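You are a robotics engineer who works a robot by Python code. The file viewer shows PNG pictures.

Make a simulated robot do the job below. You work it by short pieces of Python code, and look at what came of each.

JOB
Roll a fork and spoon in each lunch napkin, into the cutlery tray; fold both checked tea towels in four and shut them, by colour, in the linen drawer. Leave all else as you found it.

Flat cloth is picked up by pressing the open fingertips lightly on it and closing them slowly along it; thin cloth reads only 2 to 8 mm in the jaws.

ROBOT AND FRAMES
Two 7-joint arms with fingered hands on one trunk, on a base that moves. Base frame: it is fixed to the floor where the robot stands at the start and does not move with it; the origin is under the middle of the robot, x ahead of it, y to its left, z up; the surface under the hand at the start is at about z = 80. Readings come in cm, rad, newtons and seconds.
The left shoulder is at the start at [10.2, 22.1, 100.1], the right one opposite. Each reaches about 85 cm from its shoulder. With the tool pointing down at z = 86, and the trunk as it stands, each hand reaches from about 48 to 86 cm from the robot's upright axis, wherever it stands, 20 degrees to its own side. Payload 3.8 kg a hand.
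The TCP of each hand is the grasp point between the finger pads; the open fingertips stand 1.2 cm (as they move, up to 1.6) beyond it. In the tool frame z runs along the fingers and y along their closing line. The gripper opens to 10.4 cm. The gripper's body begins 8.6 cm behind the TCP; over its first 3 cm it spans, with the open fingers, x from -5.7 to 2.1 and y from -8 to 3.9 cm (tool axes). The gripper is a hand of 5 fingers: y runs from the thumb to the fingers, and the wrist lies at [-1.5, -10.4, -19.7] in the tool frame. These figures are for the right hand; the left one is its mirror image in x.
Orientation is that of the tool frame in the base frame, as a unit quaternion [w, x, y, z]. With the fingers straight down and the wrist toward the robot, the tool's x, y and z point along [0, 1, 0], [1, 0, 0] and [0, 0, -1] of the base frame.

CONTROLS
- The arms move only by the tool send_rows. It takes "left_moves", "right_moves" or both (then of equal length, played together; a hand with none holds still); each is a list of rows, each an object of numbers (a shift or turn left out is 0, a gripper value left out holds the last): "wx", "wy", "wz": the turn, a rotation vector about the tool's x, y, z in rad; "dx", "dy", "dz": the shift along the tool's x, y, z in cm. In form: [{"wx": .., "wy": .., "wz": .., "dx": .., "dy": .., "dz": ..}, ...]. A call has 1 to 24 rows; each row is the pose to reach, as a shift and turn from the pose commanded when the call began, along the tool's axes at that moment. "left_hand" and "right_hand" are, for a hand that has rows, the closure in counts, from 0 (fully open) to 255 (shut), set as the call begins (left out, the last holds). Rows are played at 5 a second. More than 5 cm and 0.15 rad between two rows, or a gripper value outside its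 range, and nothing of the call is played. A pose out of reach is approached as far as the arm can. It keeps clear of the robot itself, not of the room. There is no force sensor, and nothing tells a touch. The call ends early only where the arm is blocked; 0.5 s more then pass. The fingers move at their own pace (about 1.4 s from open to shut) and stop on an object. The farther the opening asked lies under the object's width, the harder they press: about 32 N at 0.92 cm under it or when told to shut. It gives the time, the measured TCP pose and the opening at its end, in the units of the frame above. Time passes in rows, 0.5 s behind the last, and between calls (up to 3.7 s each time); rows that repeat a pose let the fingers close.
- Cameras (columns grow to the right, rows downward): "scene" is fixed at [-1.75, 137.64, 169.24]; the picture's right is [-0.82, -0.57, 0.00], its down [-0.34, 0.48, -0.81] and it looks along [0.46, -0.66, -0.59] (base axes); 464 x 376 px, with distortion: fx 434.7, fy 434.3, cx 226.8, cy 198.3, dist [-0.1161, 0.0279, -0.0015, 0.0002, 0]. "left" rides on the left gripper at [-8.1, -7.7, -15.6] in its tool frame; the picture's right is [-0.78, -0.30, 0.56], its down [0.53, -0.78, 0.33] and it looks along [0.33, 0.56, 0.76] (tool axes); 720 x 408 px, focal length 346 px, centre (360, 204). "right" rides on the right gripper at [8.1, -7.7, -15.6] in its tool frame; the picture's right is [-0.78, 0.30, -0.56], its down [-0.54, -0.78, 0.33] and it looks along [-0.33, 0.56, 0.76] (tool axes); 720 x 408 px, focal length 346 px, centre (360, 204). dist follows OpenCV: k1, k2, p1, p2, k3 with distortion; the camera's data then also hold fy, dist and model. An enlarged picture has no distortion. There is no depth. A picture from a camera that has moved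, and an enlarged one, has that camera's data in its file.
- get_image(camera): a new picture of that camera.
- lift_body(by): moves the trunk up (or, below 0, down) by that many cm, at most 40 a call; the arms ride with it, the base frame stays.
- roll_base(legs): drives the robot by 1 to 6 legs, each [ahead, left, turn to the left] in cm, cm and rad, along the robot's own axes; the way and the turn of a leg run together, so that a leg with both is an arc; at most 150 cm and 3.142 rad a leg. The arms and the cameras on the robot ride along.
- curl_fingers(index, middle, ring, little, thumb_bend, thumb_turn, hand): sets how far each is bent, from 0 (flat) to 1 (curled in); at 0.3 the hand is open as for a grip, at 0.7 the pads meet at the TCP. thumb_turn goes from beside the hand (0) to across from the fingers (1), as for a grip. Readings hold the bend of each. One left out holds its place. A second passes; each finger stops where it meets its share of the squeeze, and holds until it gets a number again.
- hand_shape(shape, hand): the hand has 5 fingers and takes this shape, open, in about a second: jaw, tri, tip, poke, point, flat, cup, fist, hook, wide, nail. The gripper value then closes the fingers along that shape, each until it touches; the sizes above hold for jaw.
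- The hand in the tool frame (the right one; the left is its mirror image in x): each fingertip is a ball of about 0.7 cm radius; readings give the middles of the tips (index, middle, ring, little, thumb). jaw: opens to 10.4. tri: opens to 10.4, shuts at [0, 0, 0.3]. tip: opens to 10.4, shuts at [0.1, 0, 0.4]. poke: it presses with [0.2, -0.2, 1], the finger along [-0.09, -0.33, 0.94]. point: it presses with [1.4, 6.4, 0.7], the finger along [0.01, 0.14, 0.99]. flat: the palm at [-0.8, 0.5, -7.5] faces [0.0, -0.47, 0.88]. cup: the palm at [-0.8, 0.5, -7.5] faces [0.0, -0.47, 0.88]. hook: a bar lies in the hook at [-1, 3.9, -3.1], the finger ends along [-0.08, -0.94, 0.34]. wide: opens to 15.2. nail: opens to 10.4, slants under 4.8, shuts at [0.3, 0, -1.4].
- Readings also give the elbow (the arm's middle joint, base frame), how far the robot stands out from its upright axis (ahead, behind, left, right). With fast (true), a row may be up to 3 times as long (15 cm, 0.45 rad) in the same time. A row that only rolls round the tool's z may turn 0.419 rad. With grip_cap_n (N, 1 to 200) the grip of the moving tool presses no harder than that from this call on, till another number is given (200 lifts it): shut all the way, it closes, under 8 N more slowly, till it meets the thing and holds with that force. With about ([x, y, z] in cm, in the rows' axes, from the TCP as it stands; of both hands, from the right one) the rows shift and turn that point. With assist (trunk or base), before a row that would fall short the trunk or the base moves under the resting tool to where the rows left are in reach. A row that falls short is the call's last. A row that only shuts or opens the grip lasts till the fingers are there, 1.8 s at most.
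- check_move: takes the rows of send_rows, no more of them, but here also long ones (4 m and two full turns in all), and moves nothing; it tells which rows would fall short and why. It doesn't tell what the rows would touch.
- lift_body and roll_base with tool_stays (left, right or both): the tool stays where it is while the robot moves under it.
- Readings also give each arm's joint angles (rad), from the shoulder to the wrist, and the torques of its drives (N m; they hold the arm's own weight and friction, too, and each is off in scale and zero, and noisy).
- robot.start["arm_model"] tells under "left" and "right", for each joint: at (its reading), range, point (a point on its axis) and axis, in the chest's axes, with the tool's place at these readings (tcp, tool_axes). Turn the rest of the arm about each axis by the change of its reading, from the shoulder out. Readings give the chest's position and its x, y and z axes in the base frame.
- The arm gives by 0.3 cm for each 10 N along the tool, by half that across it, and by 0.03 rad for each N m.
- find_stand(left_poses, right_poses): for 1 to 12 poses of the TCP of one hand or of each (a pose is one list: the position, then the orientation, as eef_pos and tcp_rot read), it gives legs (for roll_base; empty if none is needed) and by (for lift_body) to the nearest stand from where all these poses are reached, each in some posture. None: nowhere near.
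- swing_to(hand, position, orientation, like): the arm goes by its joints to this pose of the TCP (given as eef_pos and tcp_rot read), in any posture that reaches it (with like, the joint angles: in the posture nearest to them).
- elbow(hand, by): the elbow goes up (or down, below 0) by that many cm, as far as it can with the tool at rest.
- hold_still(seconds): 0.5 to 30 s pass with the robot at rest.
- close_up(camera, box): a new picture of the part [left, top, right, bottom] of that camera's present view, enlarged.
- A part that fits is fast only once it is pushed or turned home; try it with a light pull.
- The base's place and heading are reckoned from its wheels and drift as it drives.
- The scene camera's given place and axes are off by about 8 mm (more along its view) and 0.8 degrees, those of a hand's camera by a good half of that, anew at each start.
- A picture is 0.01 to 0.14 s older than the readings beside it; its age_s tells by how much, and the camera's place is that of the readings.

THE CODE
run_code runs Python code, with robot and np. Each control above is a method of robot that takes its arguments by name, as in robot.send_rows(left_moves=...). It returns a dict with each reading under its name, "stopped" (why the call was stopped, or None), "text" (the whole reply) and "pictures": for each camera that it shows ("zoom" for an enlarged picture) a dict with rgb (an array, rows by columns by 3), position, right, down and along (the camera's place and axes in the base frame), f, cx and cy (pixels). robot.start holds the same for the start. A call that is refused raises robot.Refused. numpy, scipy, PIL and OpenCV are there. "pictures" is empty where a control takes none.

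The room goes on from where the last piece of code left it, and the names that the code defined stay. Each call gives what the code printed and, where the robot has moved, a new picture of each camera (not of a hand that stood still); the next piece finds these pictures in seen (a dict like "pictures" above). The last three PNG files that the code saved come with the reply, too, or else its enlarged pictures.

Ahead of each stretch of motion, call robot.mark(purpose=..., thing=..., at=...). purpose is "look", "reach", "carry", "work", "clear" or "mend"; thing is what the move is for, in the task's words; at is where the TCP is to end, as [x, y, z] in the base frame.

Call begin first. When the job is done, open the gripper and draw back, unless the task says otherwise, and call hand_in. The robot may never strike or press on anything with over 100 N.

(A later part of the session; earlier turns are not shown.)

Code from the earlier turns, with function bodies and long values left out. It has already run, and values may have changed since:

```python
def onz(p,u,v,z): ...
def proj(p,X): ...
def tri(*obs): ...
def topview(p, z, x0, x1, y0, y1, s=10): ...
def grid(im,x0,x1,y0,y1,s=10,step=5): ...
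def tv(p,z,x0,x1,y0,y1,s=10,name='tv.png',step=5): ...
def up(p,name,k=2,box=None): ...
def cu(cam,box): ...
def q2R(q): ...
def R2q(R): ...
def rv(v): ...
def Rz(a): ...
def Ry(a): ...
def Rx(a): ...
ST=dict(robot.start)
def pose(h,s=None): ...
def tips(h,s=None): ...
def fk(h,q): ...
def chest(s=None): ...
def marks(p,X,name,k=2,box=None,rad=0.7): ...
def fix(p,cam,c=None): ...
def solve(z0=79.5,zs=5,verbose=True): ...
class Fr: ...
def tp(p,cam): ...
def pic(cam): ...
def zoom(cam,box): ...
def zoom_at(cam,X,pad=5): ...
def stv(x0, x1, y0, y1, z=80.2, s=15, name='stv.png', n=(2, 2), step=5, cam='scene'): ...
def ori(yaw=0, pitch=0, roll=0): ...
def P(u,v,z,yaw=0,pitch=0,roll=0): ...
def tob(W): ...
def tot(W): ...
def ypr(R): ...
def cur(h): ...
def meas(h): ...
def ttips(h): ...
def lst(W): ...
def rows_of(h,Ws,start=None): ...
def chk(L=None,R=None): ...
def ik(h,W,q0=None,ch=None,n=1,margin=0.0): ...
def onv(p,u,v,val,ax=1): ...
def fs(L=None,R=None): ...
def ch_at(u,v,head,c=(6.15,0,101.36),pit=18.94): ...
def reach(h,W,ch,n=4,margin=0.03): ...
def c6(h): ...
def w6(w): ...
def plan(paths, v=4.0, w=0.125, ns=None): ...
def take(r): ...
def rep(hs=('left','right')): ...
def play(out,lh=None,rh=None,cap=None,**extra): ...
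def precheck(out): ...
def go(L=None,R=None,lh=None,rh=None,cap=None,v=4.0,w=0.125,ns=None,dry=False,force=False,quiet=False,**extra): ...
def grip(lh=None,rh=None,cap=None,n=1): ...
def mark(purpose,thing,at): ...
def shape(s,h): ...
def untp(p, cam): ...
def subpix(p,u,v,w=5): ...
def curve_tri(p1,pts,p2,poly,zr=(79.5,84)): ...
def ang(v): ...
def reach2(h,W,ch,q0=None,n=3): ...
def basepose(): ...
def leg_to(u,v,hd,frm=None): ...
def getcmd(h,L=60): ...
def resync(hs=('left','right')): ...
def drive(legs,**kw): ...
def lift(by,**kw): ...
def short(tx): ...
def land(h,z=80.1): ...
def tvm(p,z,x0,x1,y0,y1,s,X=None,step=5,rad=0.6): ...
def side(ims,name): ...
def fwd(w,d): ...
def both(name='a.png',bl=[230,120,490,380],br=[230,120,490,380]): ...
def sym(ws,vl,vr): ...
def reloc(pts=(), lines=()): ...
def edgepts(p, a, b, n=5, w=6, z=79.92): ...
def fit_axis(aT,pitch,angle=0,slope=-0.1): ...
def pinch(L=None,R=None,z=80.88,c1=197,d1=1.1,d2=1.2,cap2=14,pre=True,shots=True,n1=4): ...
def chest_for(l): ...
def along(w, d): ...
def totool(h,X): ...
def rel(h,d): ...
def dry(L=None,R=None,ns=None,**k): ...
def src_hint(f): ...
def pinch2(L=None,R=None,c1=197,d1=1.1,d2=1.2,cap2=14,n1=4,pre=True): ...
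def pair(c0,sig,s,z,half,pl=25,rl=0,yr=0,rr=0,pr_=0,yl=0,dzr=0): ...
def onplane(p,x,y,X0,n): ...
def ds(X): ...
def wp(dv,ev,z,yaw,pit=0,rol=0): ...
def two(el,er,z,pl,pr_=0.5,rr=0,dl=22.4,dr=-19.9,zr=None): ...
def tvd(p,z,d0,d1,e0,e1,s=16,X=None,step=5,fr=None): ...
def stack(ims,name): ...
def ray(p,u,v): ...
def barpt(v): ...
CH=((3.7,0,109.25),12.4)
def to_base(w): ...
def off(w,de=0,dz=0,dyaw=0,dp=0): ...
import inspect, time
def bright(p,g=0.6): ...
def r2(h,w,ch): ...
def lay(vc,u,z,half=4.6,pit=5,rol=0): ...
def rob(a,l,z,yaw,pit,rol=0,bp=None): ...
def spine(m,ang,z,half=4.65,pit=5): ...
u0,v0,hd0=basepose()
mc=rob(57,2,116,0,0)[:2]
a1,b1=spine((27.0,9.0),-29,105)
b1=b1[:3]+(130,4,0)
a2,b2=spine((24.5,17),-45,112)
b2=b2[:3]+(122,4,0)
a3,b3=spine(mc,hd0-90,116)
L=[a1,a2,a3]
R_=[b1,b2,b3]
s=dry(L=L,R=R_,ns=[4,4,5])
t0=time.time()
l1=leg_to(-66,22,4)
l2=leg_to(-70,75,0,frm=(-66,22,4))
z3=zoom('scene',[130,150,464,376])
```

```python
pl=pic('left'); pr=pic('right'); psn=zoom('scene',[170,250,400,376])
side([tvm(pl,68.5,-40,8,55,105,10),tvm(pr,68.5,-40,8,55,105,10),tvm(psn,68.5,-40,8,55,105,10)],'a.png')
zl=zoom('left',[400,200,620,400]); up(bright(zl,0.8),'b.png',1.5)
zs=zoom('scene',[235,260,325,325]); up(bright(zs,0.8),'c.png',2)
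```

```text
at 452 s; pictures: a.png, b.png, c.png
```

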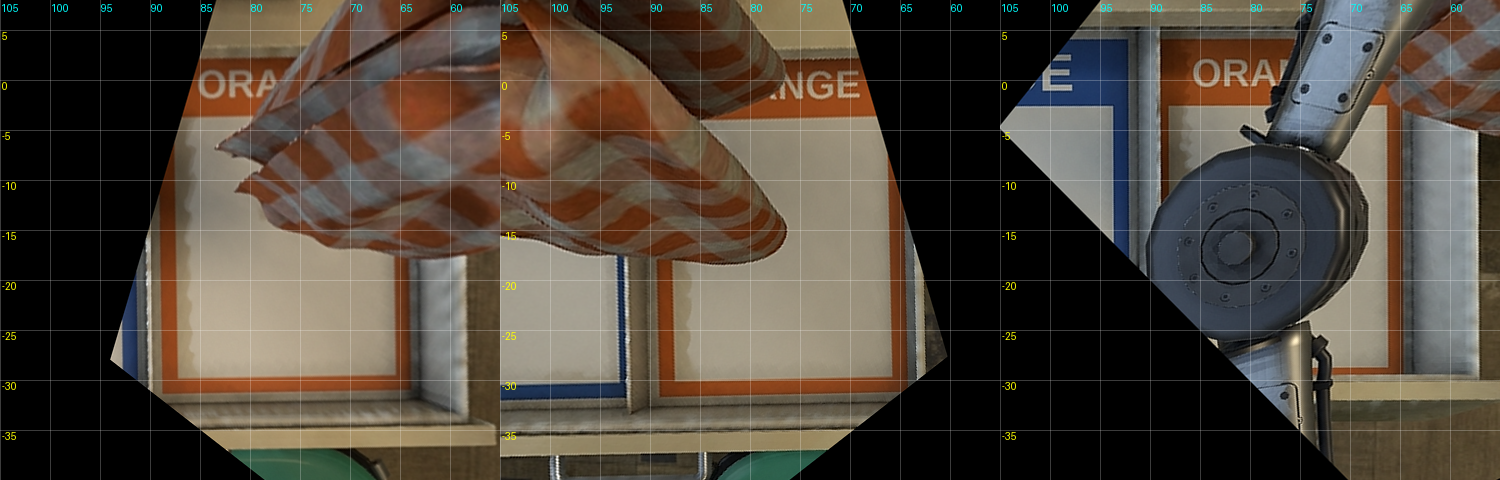

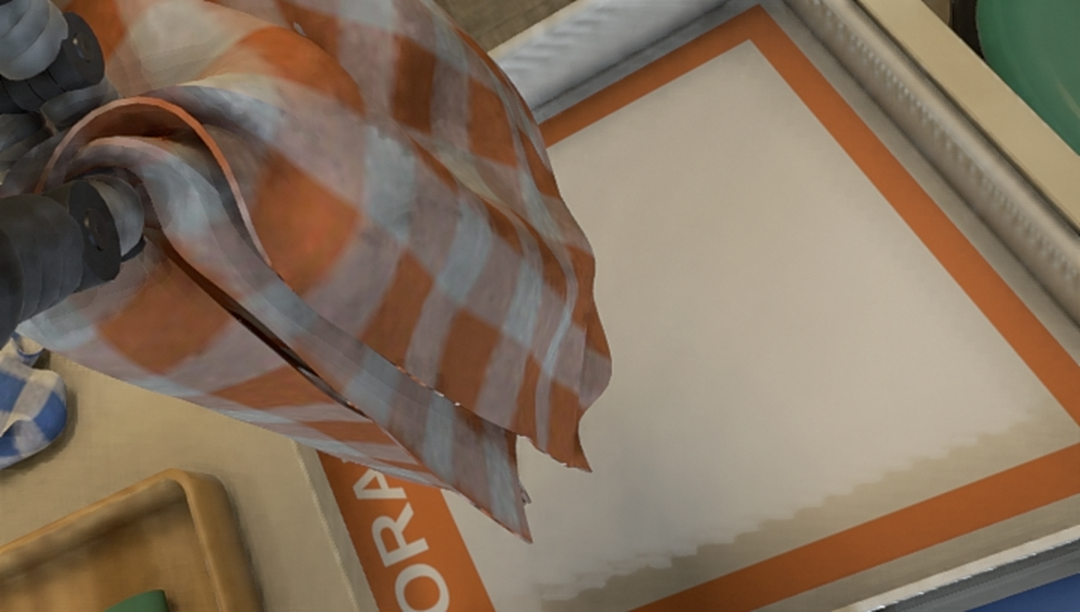

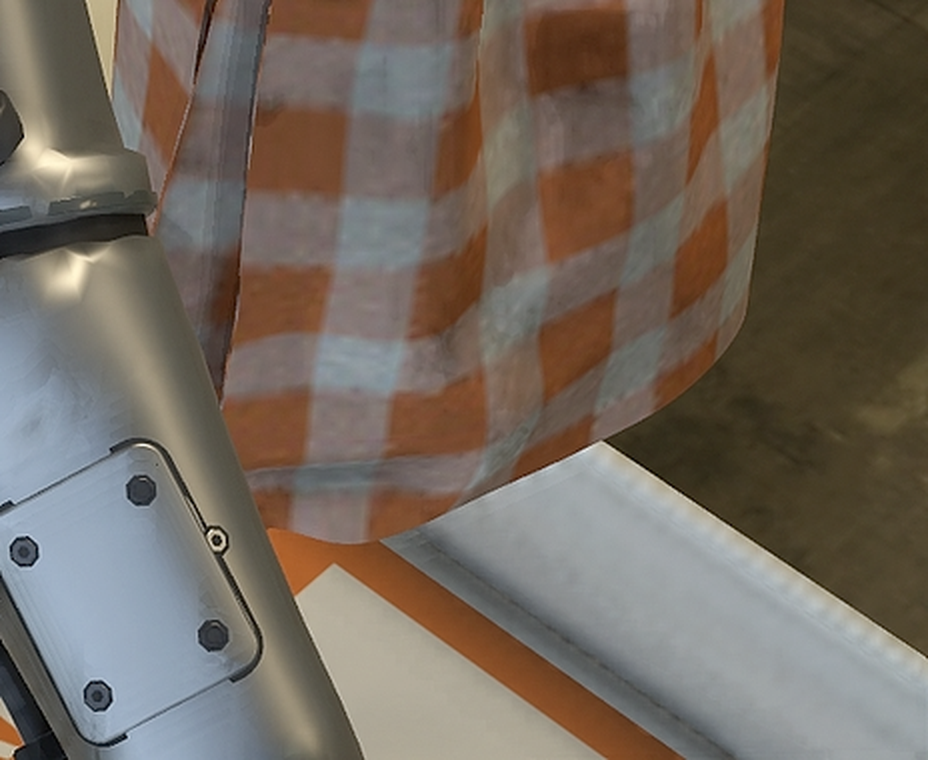

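```python
vc=76.5
def lay2(pts,vc,half=4.65,pit=5,rol=0):
    L=[];R_=[]
    for p in pts:
        a,b=lay(vc,p[0],p[1],half,pit,p[2] if len(p)>2 else rol); L.append(a); R_.append(b)
    return L,R_
L,R_=lay2([(-9,107),(-7.5,100.5),(-1.5,94.2)],vc)
s=dry(L=L,R=R_,ns=[3,3,5]); print(s)
L2,R2=lay2([(-3,92),(-7,88.5),(-12,84.3),(-17,80.2),(-22,76.2),(-26,72.8),(-28.5,70.8)],vc)
print(dry(L=L+L2,R=R_+R2,ns=[2,2,2]+[2]*7))
if 'every row' in s:
    mark('carry','orange tea towel',[-28.5,76.5,70.8])
    go(L=L,R=R_,ns=[3,3,5])
    zs=zoom('scene',[190,230,340,360]); up(bright(zs,0.8),'c.png',2)
```

```text
11 rows left hand would fall short: row 10, 11 (row 10: the arm is stretched; short by 0.5 cm and 0.0 rad; the last pose is in reach with the trunk moved by -5.0 cm; with assist the robot looks for a place from which the rows are in reach)
21 rows left hand would fall short: row 6, 7 (row 6: the arm is stretched; short by 0.8 cm and 0.0 rad; another posture of the arm reaches the last pose; with assist the robot looks for a place from which the rows are in reach)
at 452 s; pictures: scene
```

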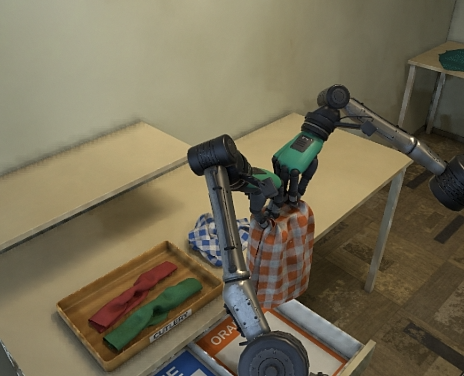

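```python
L,R_=lay2([(-9,107,3),(-7.5,100.5,7),(-1.5,94.2,12)],vc)
s=dry(L=L,R=R_,ns=[3,3,5]); print(s)
L2,R2=lay2([(-3,92,11),(-7,88.5,8),(-12,84.3,5),(-17,80.2,2),(-22,76.2,0),(-26,72.8,0),(-28.5,70.8,0)],vc)
print(dry(L=L+L2,R=R_+R2,ns=[2,2,2]+[2]*7))
if 'every row' in s:
    mark('carry','orange tea towel',[-28.5,76.5,70.8])
    go(L=L,R=R_,ns=[3,3,5])
    zs=zoom('scene',[190,230,340,360]); up(bright(zs,0.8),'c.png',2)
```

```text
11 rows every row is in reach
21 rows every row is in reach
left at [-1.63 81.23 94.08] [-90.1   5.1  12. ] err [-0.13  0.08 -0.12] w 0.3 tipz [ 93.57  94.05 100.95 101.55  93.67] elbow [-35. 103. 105.]
right at [-1.52 71.83 94.2 ] [ 89.8   4.9 -11.9] err [-0.02 -0.02  0.  ] w 0.37 tipz [ 93.89  94.19 101.08 101.85  94.09] elbow [-34.  47. 109.]
at 455 s; pictures: scene, right, left, c.png
```

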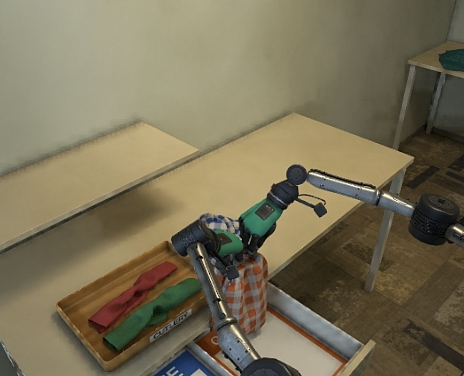

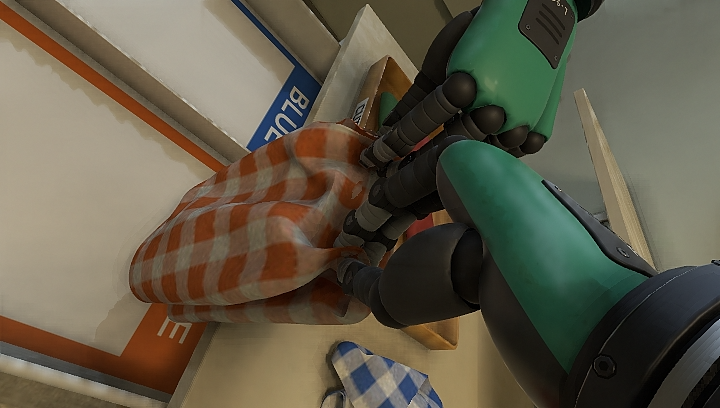

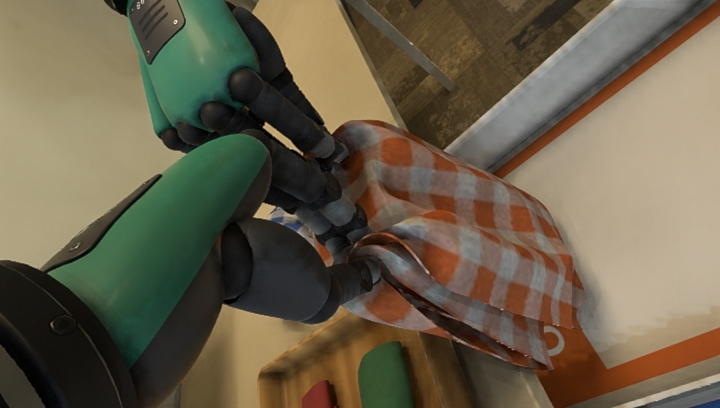

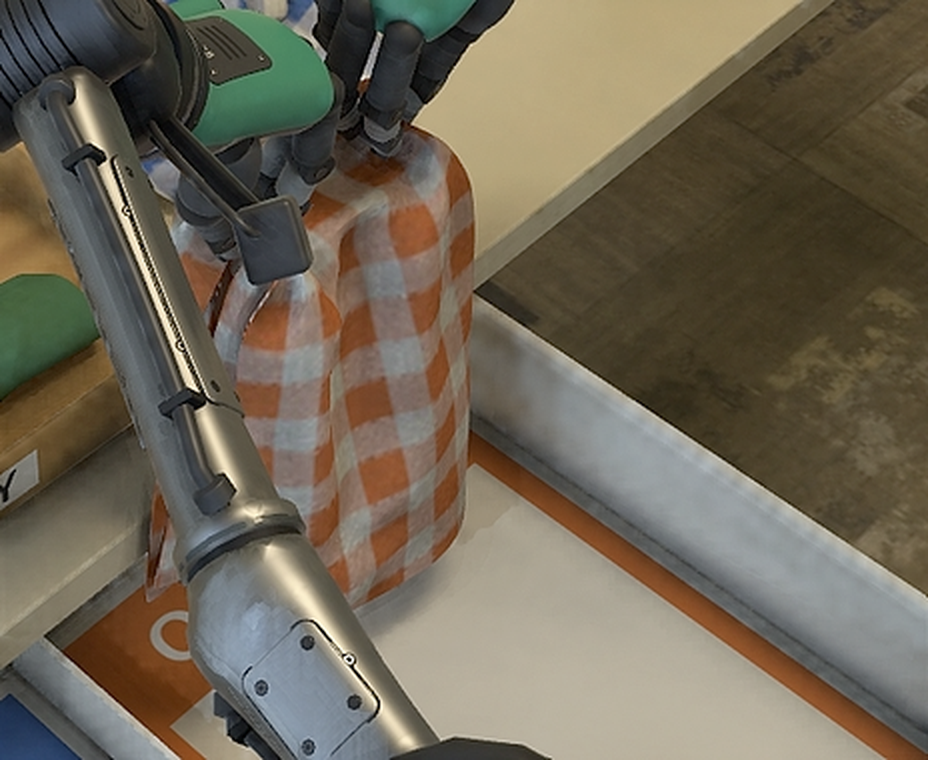

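```python
L2,R2=lay2([(-3.5,92,11),(-7.5,88.5,8),(-12.5,84.3,5),(-17.5,80.2,2)],vc)
go(L=L2,R=R2,ns=[2,3,3,3])
zs=zoom('scene',[190,250,340,376]); up(bright(zs,0.8),'c.png',2)
```

```text
left at [-17.59  81.12  80.19] [-90.    4.9   2.2] err [-0.09 -0.03 -0.01] w 0.3 tipz [79.82 80.02 86.79 87.19 79.83] elbow [-43. 113.  96.]
right at [-17.51  71.99  80.19] [89.8  5.  -2.1] err [-0.01  0.14 -0.01] w 0.37 tipz [80.01 80.02 86.8  87.36 80.08] elbow [-40.  36. 104.]
at 460 s; pictures: scene, right, left, c.png
```

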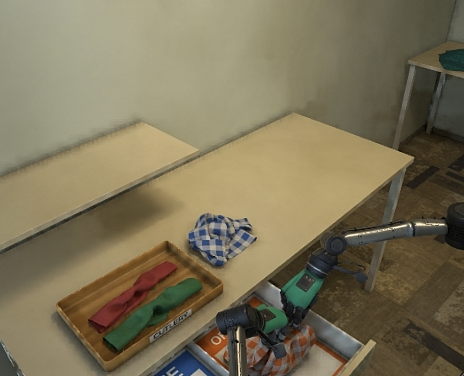

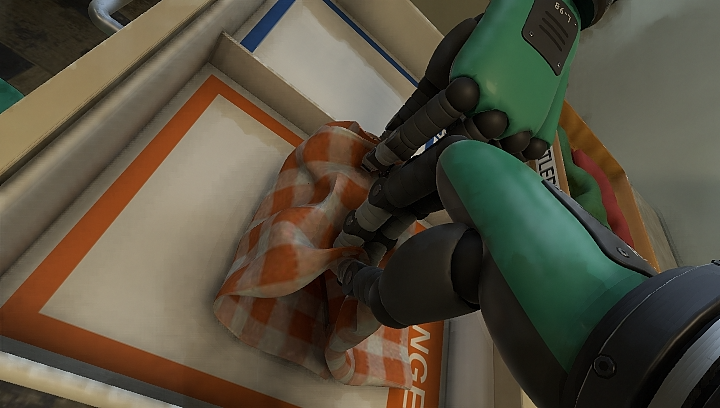

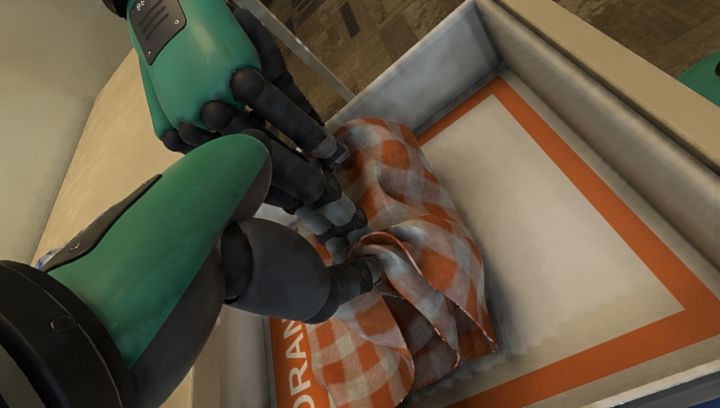

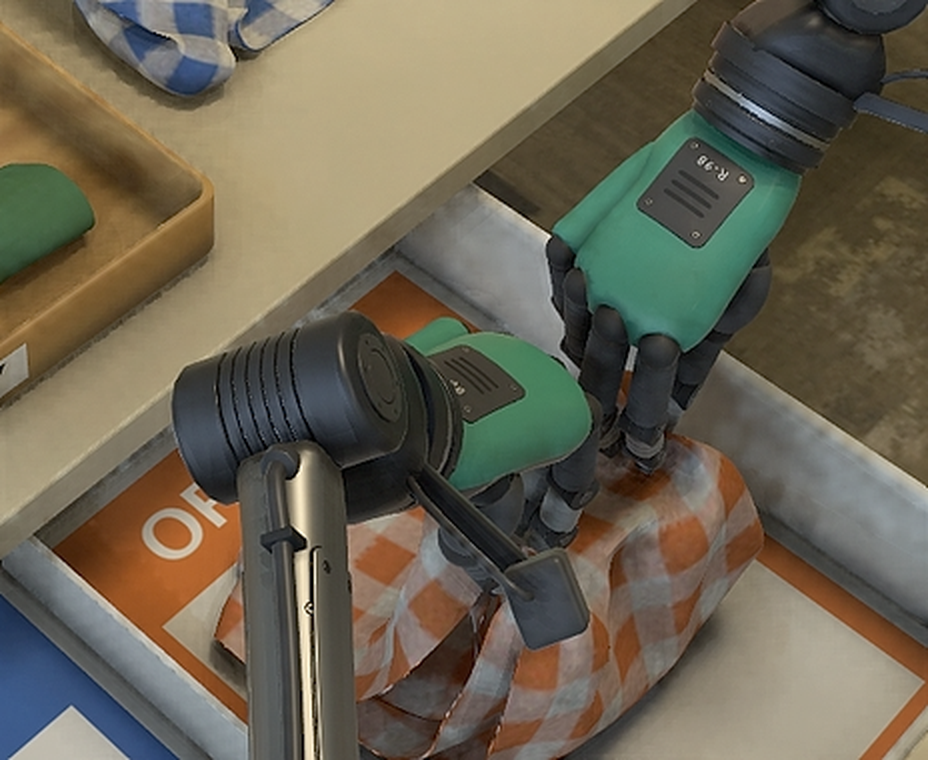

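```python
L2,R2=lay2([(-22.5,76.8,0),(-26.5,73.6,0),(-28.6,71.3,0)],vc)
print(dry(L=L2,R=R2,ns=[3,3,3]))
go(L=L2,R=R2,ns=[3,3,3])
zs=zoom('scene',[190,260,370,376]); up(bright(zs,0.8),'c.png',2)
```

```text
9 rows every row is in reach
left at [-28.65  81.05  71.37] [-89.9   5.    0.3] err [-0.05 -0.1   0.07] w 0.3 tipz [71.03 71.18 77.9  78.25 71.02] elbow [-49. 118.  94.]
right at [-28.59  72.02  71.36] [89.9  5.4  0.1] err [0.01 0.17 0.06] w 0.38 tipz [71.21 71.15 77.87 78.38 71.24] elbow [-43.  33. 101.]
at 462 s; pictures: scene, right, left, c.png
```

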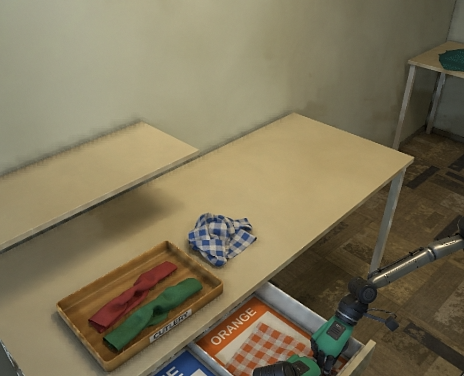

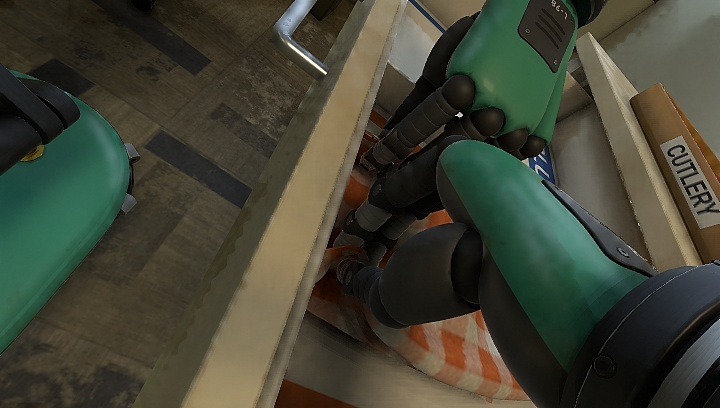

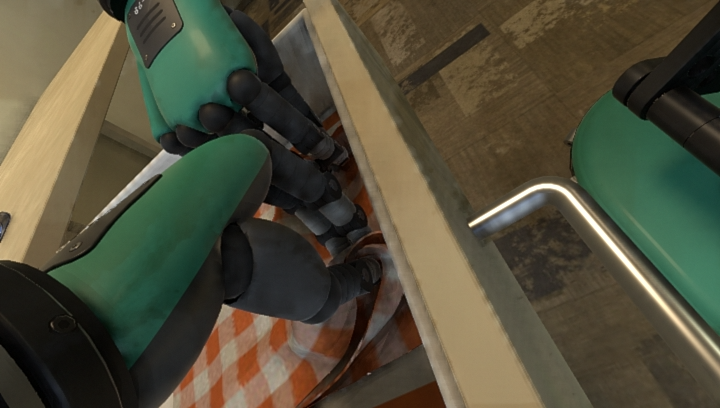

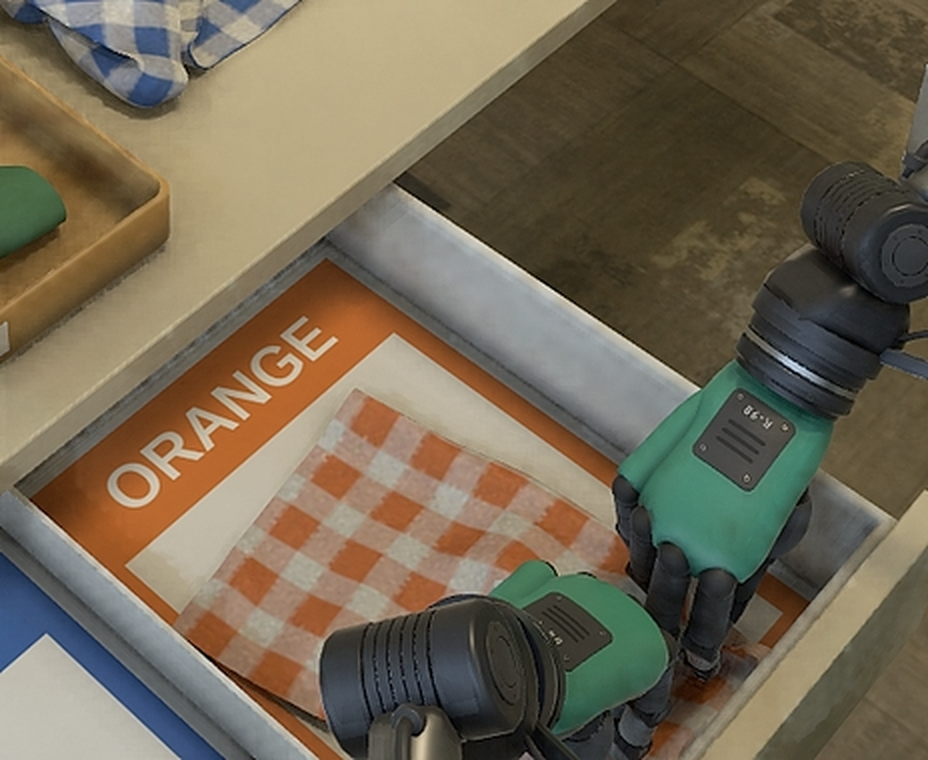

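```python
zl=zoom('left',[200,180,500,408]); up(bright(zl,0.6),'b.png',1.5)
zr=zoom('right',[260,170,560,408]); up(bright(zr,0.5),'c.png',1.5)
tvm(zs,69.2,-35,5,58,98,18).save('a.png')
```

```text
at 462 s; pictures: b.png, c.png, a.png
```

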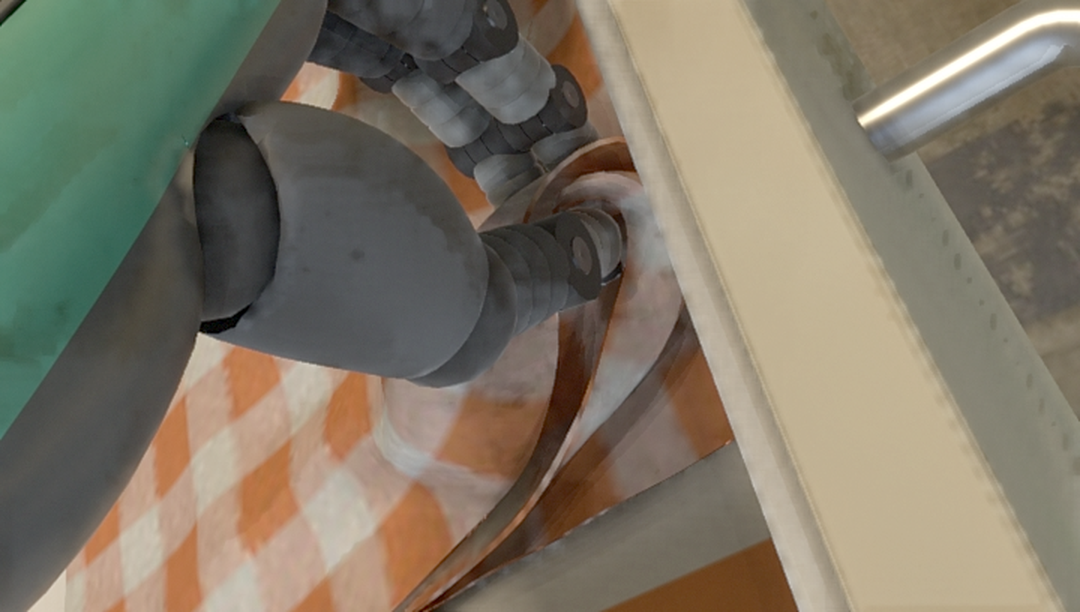

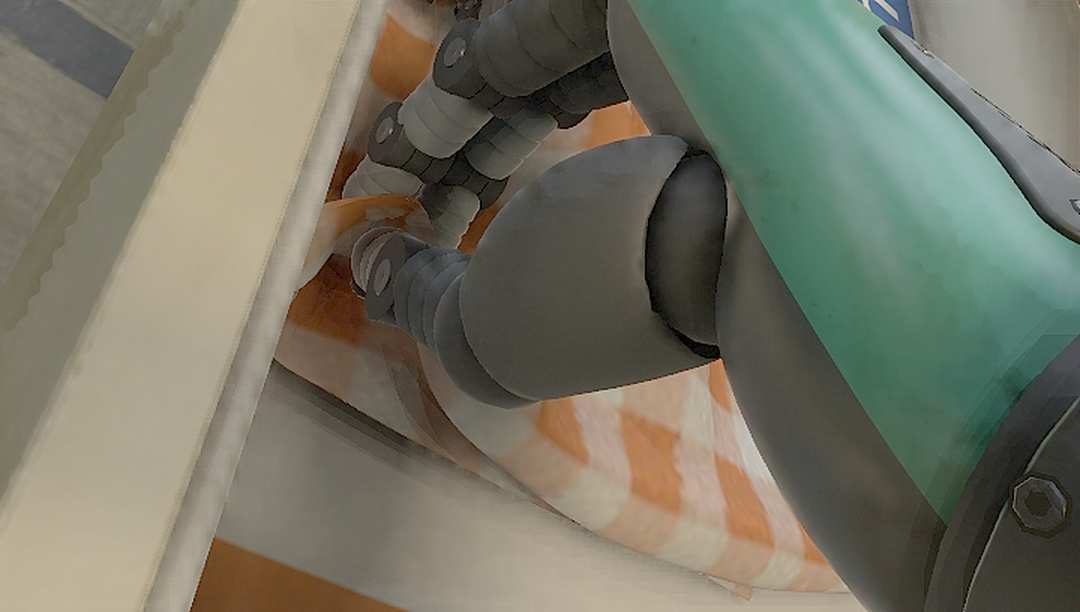

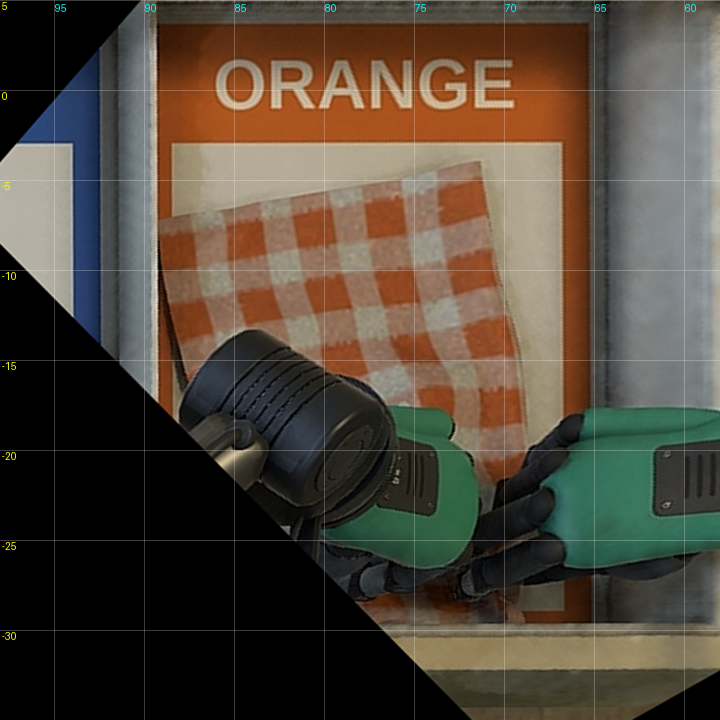

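```python
print(onz(zr,750/1.5,597/1.5,68.7), onz(zr,275/1.5,362/1.5,69.0), onz(zr,500/1.5,490/1.5,68.9))
pl=pic('left'); pr=pic('right')
side([tvm(bright(pl,0.6),68.9,-35,0,62,95,20),tvm(bright(pr,0.5),68.9,-35,0,62,95,20)],'a.png')
zr2=zoom('right',[420,310,560,408]); up(bright(zr2,0.7),'c.png',1.5)
```

```text
[-13.21  69.5   68.7 ] [-29.38  69.21  69.  ] [-22.72  68.95  68.9 ]
at 462 s; pictures: a.png, c.png
```

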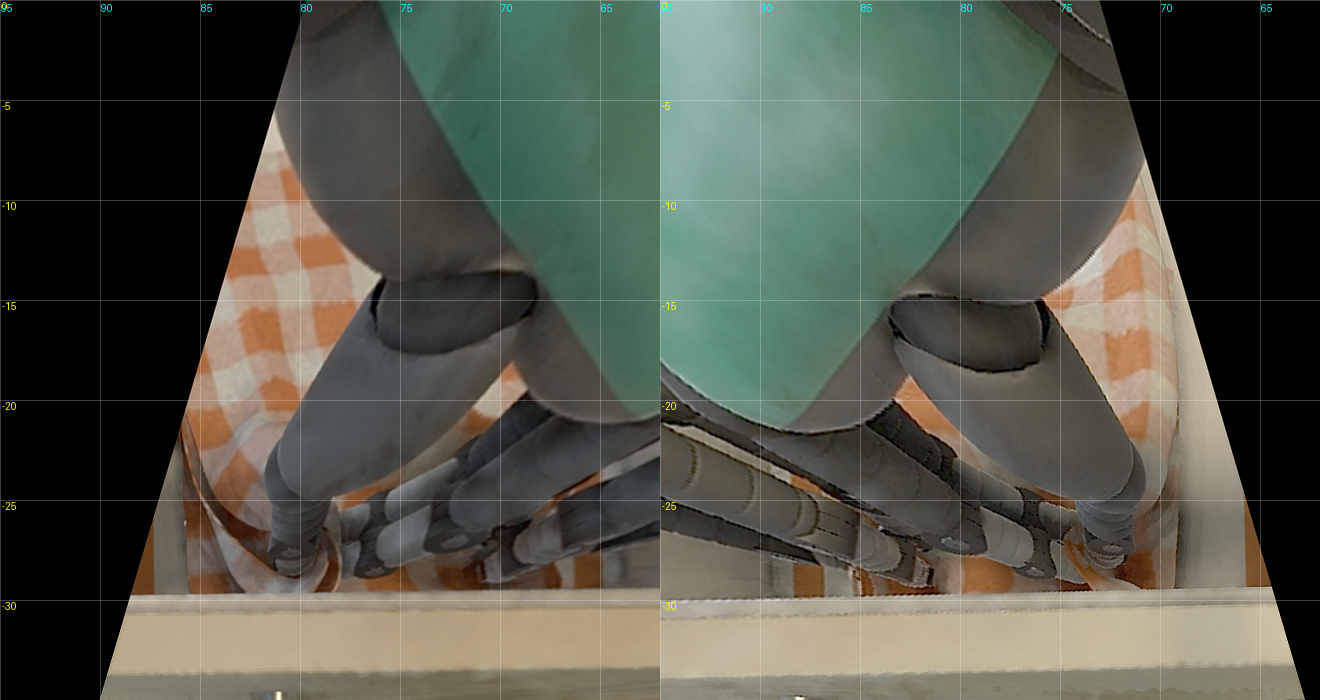

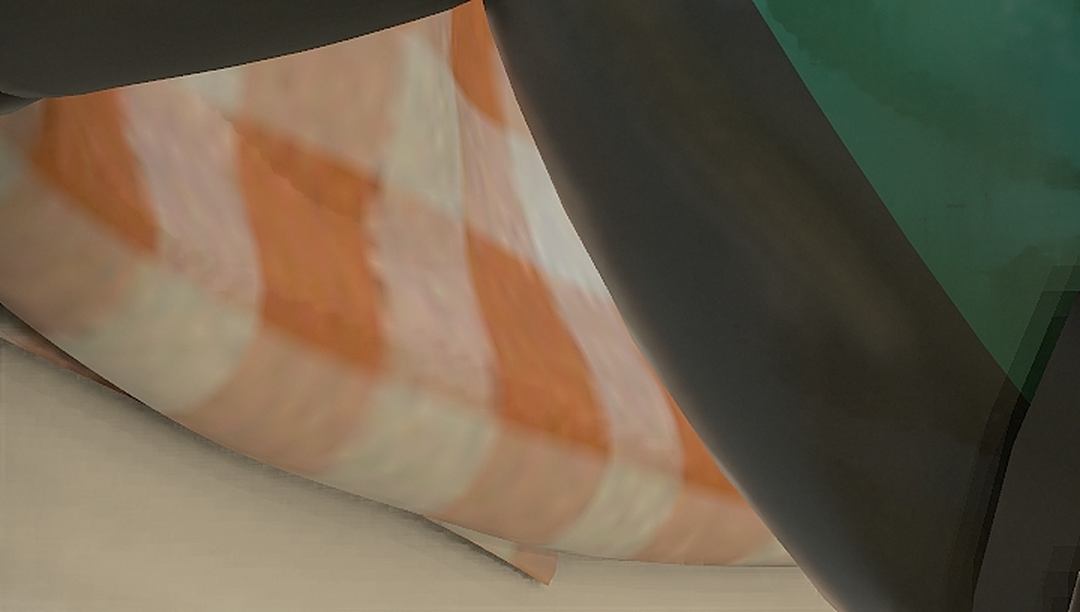

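```python
vc=75.6
up_=[(-25,78,0),(-23,88,0),(-25,98,-5),(-32,102.5,-14),(-41,102,-24)]
dn_=[(-39.5,96,-20),(-33,91,-10),(-27,86,0),(-21,80.5,8),(-15,75.5,15),(-10,72.3,20),(-6.3,70.9,22)]
L,R_=lay2(up_,vc); L2,R2=lay2(dn_,vc)
print(dry(L=L,R=R_,ns=[2,3,3,3,3]))
print(dry(L=L+L2,R=R_+R2,ns=[1,1,2,2,2]+[2]*7))
print(ST['stands out'],ST['chest position'])
```

```text
14 rows every row is in reach
26 rows every row is in reach
[48.3, 38.1, 50.5, 48.9] [-24.78, 80.49, 109.34]
at 462 s; pictures: scene
```

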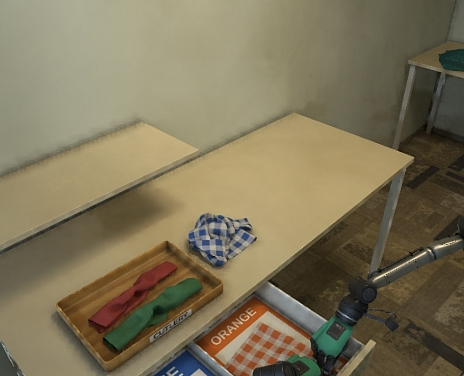

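```python
mark('mend','orange tea towel',[-41,75.6,102])
go(L=L,R=R_,ns=[2,3,3,3,4])
print(ST['stands out'])
zs=zoom('scene',[280,230,464,376]); up(bright(zs,0.8),'c.png',2)
```

```text
left at [-41.01  80.12 102.07] [-90.    4.8 -24.2] err [-0.01 -0.13  0.07] w 0.28 tipz [102.12 101.59 107.03 106.83 101.87] elbow [-44. 118. 102.]
right at [-41.05  70.97 102.03] [89.8  5.1 24.1] err [-0.05  0.02  0.03] w 0.38 tipz [102.22 101.47 106.99 106.95 101.91] elbow [-45.  30. 111.]
[44.4, 38.1, 50.6, 51.7]
at 466 s; pictures: scene, right, left, c.png
```

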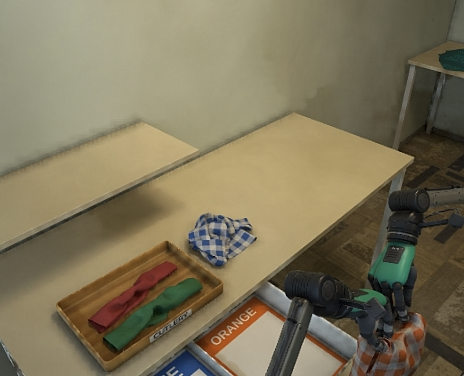

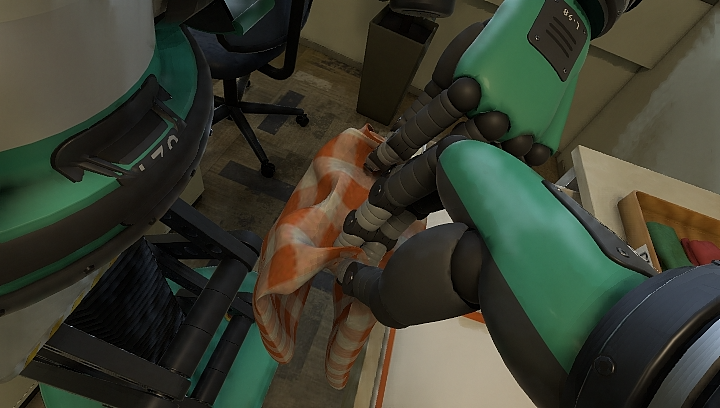

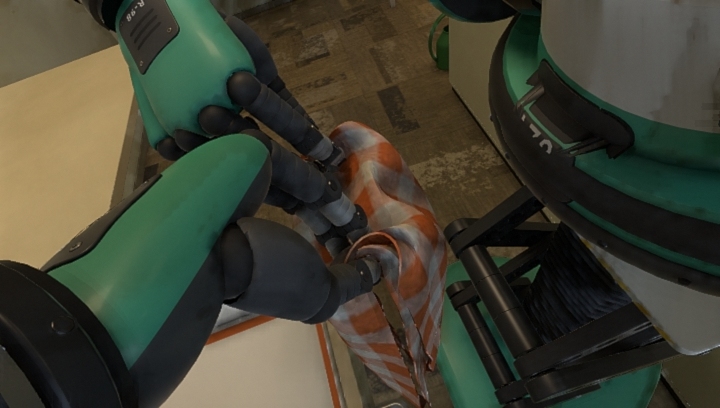

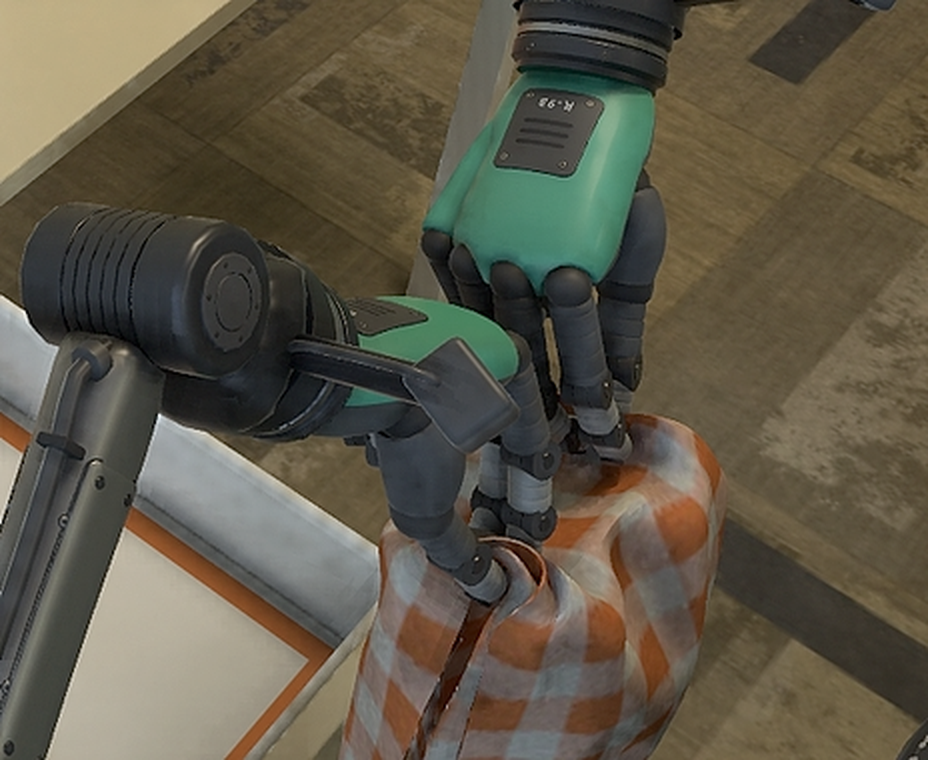

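```python
L2,R2=lay2([(-40.5,96.5,-22),(-34,93.5,-12),(-26,90.5,-2),(-20,85,7),(-15.5,78.5,14)],vc)
s=dry(L=L2,R=R2,ns=[3,3,3,3,3]); print(s)
mark('mend','orange tea towel',[-6.3,75.6,70.9])
if 'every row' in s:
    go(L=L2,R=R2,ns=[3,3,3,3,3])
    zs=zoom('scene',[200,260,400,376]); up(bright(zs,0.8),'c.png',2)
```

```text
15 rows every row is in reach
left at [-15.6   80.19  78.34] [-90.2   5.   13.7] err [-0.1  -0.06 -0.16] w 0.28 tipz [77.81 78.33 85.23 85.87 77.93] elbow [-44. 114.  95.]
right at [-15.53  70.87  78.59] [ 90.3   4.8 -13.8] err [-0.03 -0.08  0.09] w 0.38 tipz [78.25 78.61 85.5  86.31 78.49] elbow [-41.  35. 103.]
at 472 s; pictures: scene, right, left, c.png
```

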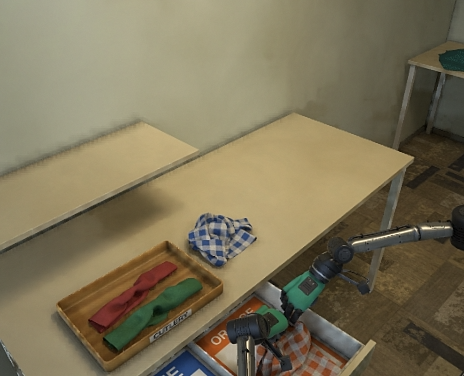

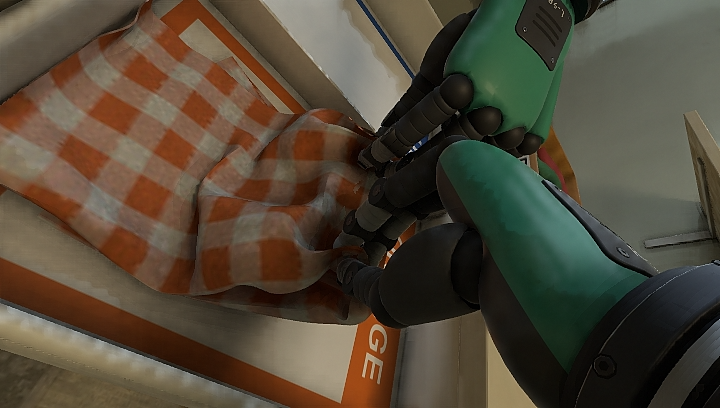

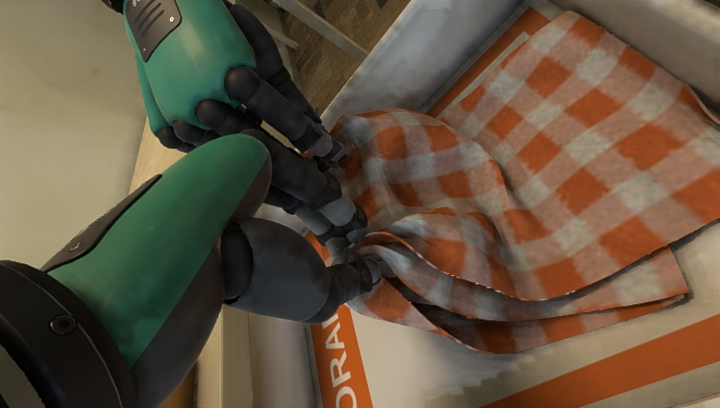

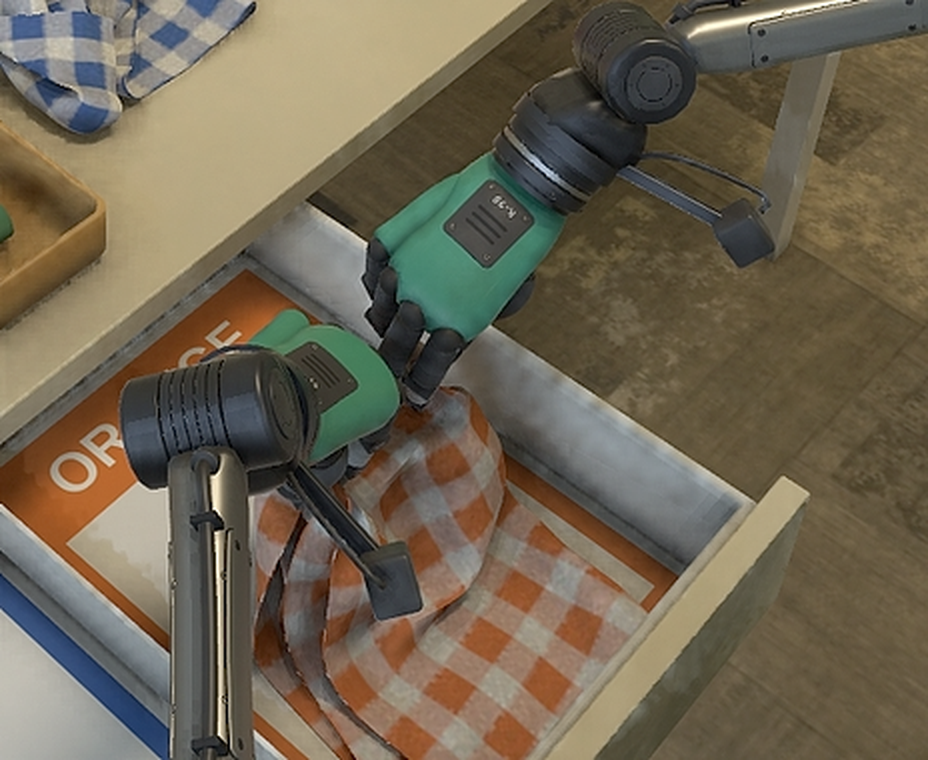

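```python
pl=pic('left'); pr=pic('right')
side([tvm(bright(pl,0.8),68.9,-35,5,60,95,20),tvm(bright(pr,0.7),68.9,-35,5,60,95,20)],'a.png')
print(onz(pl,692,295,68.8),onz(pl,672,250,68.9))
# table edge in both cameras
for (x,y) in ((226,305),(222,400)):
    print([onz(pl,x,y,zz) for zz in (79.9,)])
for (x,y) in ((490,350),(495,400)):
    print([onz(pr,x,y,zz) for zz in (79.9,)])
zl=zoom('left',[150,280,330,408]); up(bright(zl,0.7),'b.png',1.2)
zr=zoom('right',[380,290,560,408]); up(bright(zr,0.6),'c.png',1.2)
```

```text
[-26.28  86.43  68.8 ] [-26.91  84.42  68.9 ]
[array([-2.17, 76.5 , 79.9 ])]
[array([-1.58, 83.1 , 79.9 ])]
[array([-0.62, 71.86, 79.9 ])]
[array([ 0.21, 68.59, 79.9 ])]
at 472 s; pictures: a.png, b.png, c.png
```

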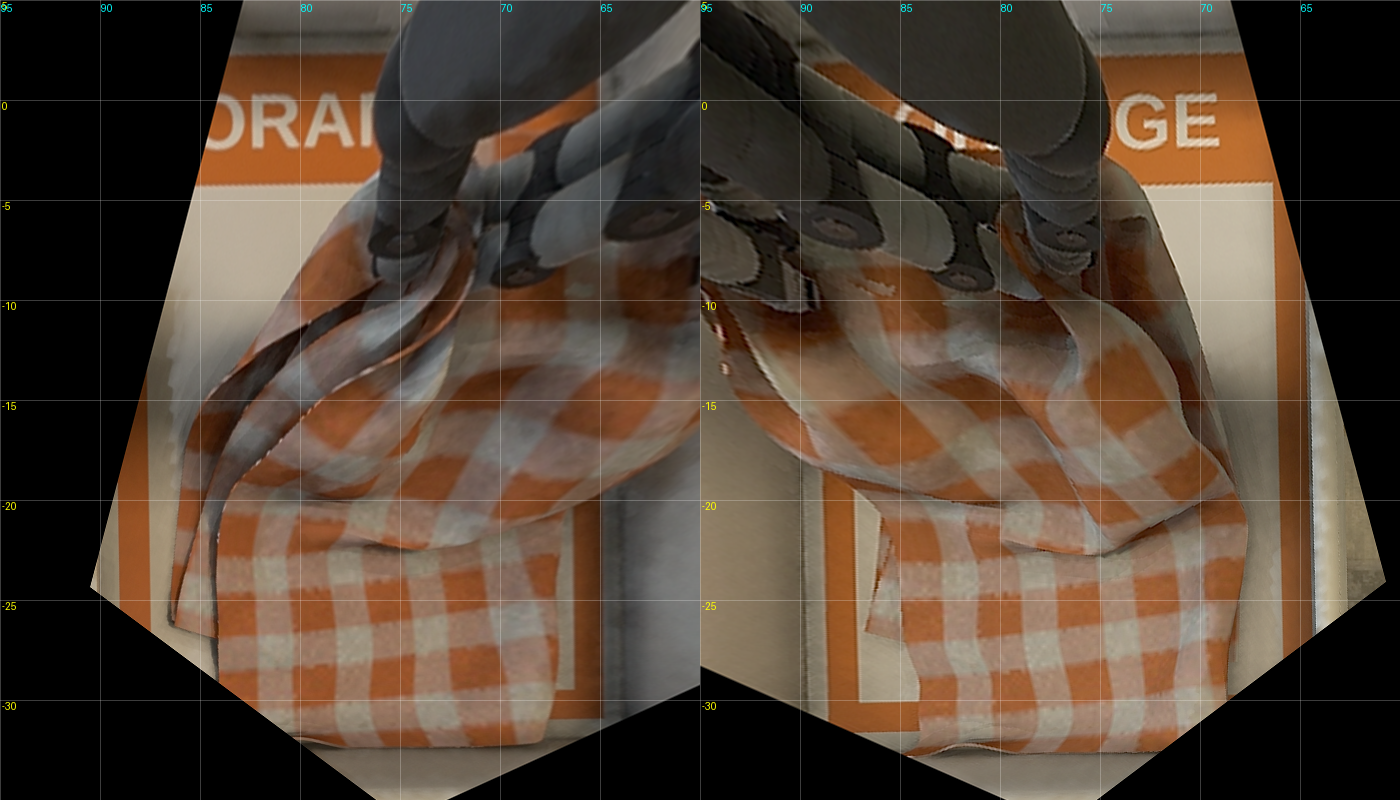

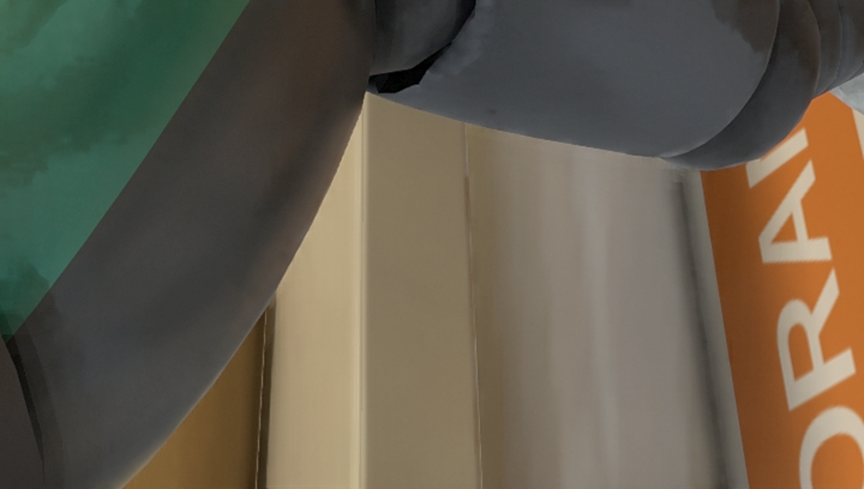

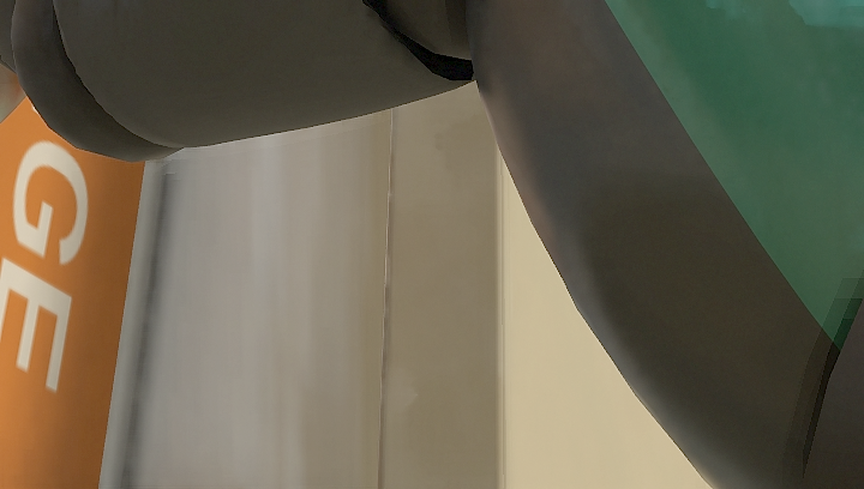

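```python
print(onz(zl,366/1.2,300/1.2,79.9),onz(zr,500/1.2,300/1.2,79.9))
L2,R2=lay2([(-11.5,75.3,21),(-8,72.6,27),(-5.5,71.2,30)],vc,pit=3)
s=dry(L=L2,R=R2,ns=[3,3,4]); print(s)
if 'every row' in s:
    go(L=L2,R=R2,ns=[3,3,4])
    pl=pic('left'); pr=pic('right')
    zs=zoom('scene',[180,270,380,376]); up(bright(zs,0.8),'c.png',2)
```

```text
[-1.65 80.38 79.9 ] [-1.25 70.72 79.9 ]
10 rows every row is in reach
left at [-5.74 80.16 71.25] [-90.1   3.1  30. ] err [-0.24 -0.09  0.05] w 0.28 tipz [70.5  71.43 78.11 79.06 70.82] elbow [-42. 109.  92.]
right at [-5.57 70.93 71.26] [ 90.    2.9 -29.9] err [-0.07 -0.02  0.06] w 0.38 tipz [70.71 71.52 78.15 79.23 71.18] elbow [-39.  40.  99.]
at 475 s; pictures: scene, right, left, c.png
```

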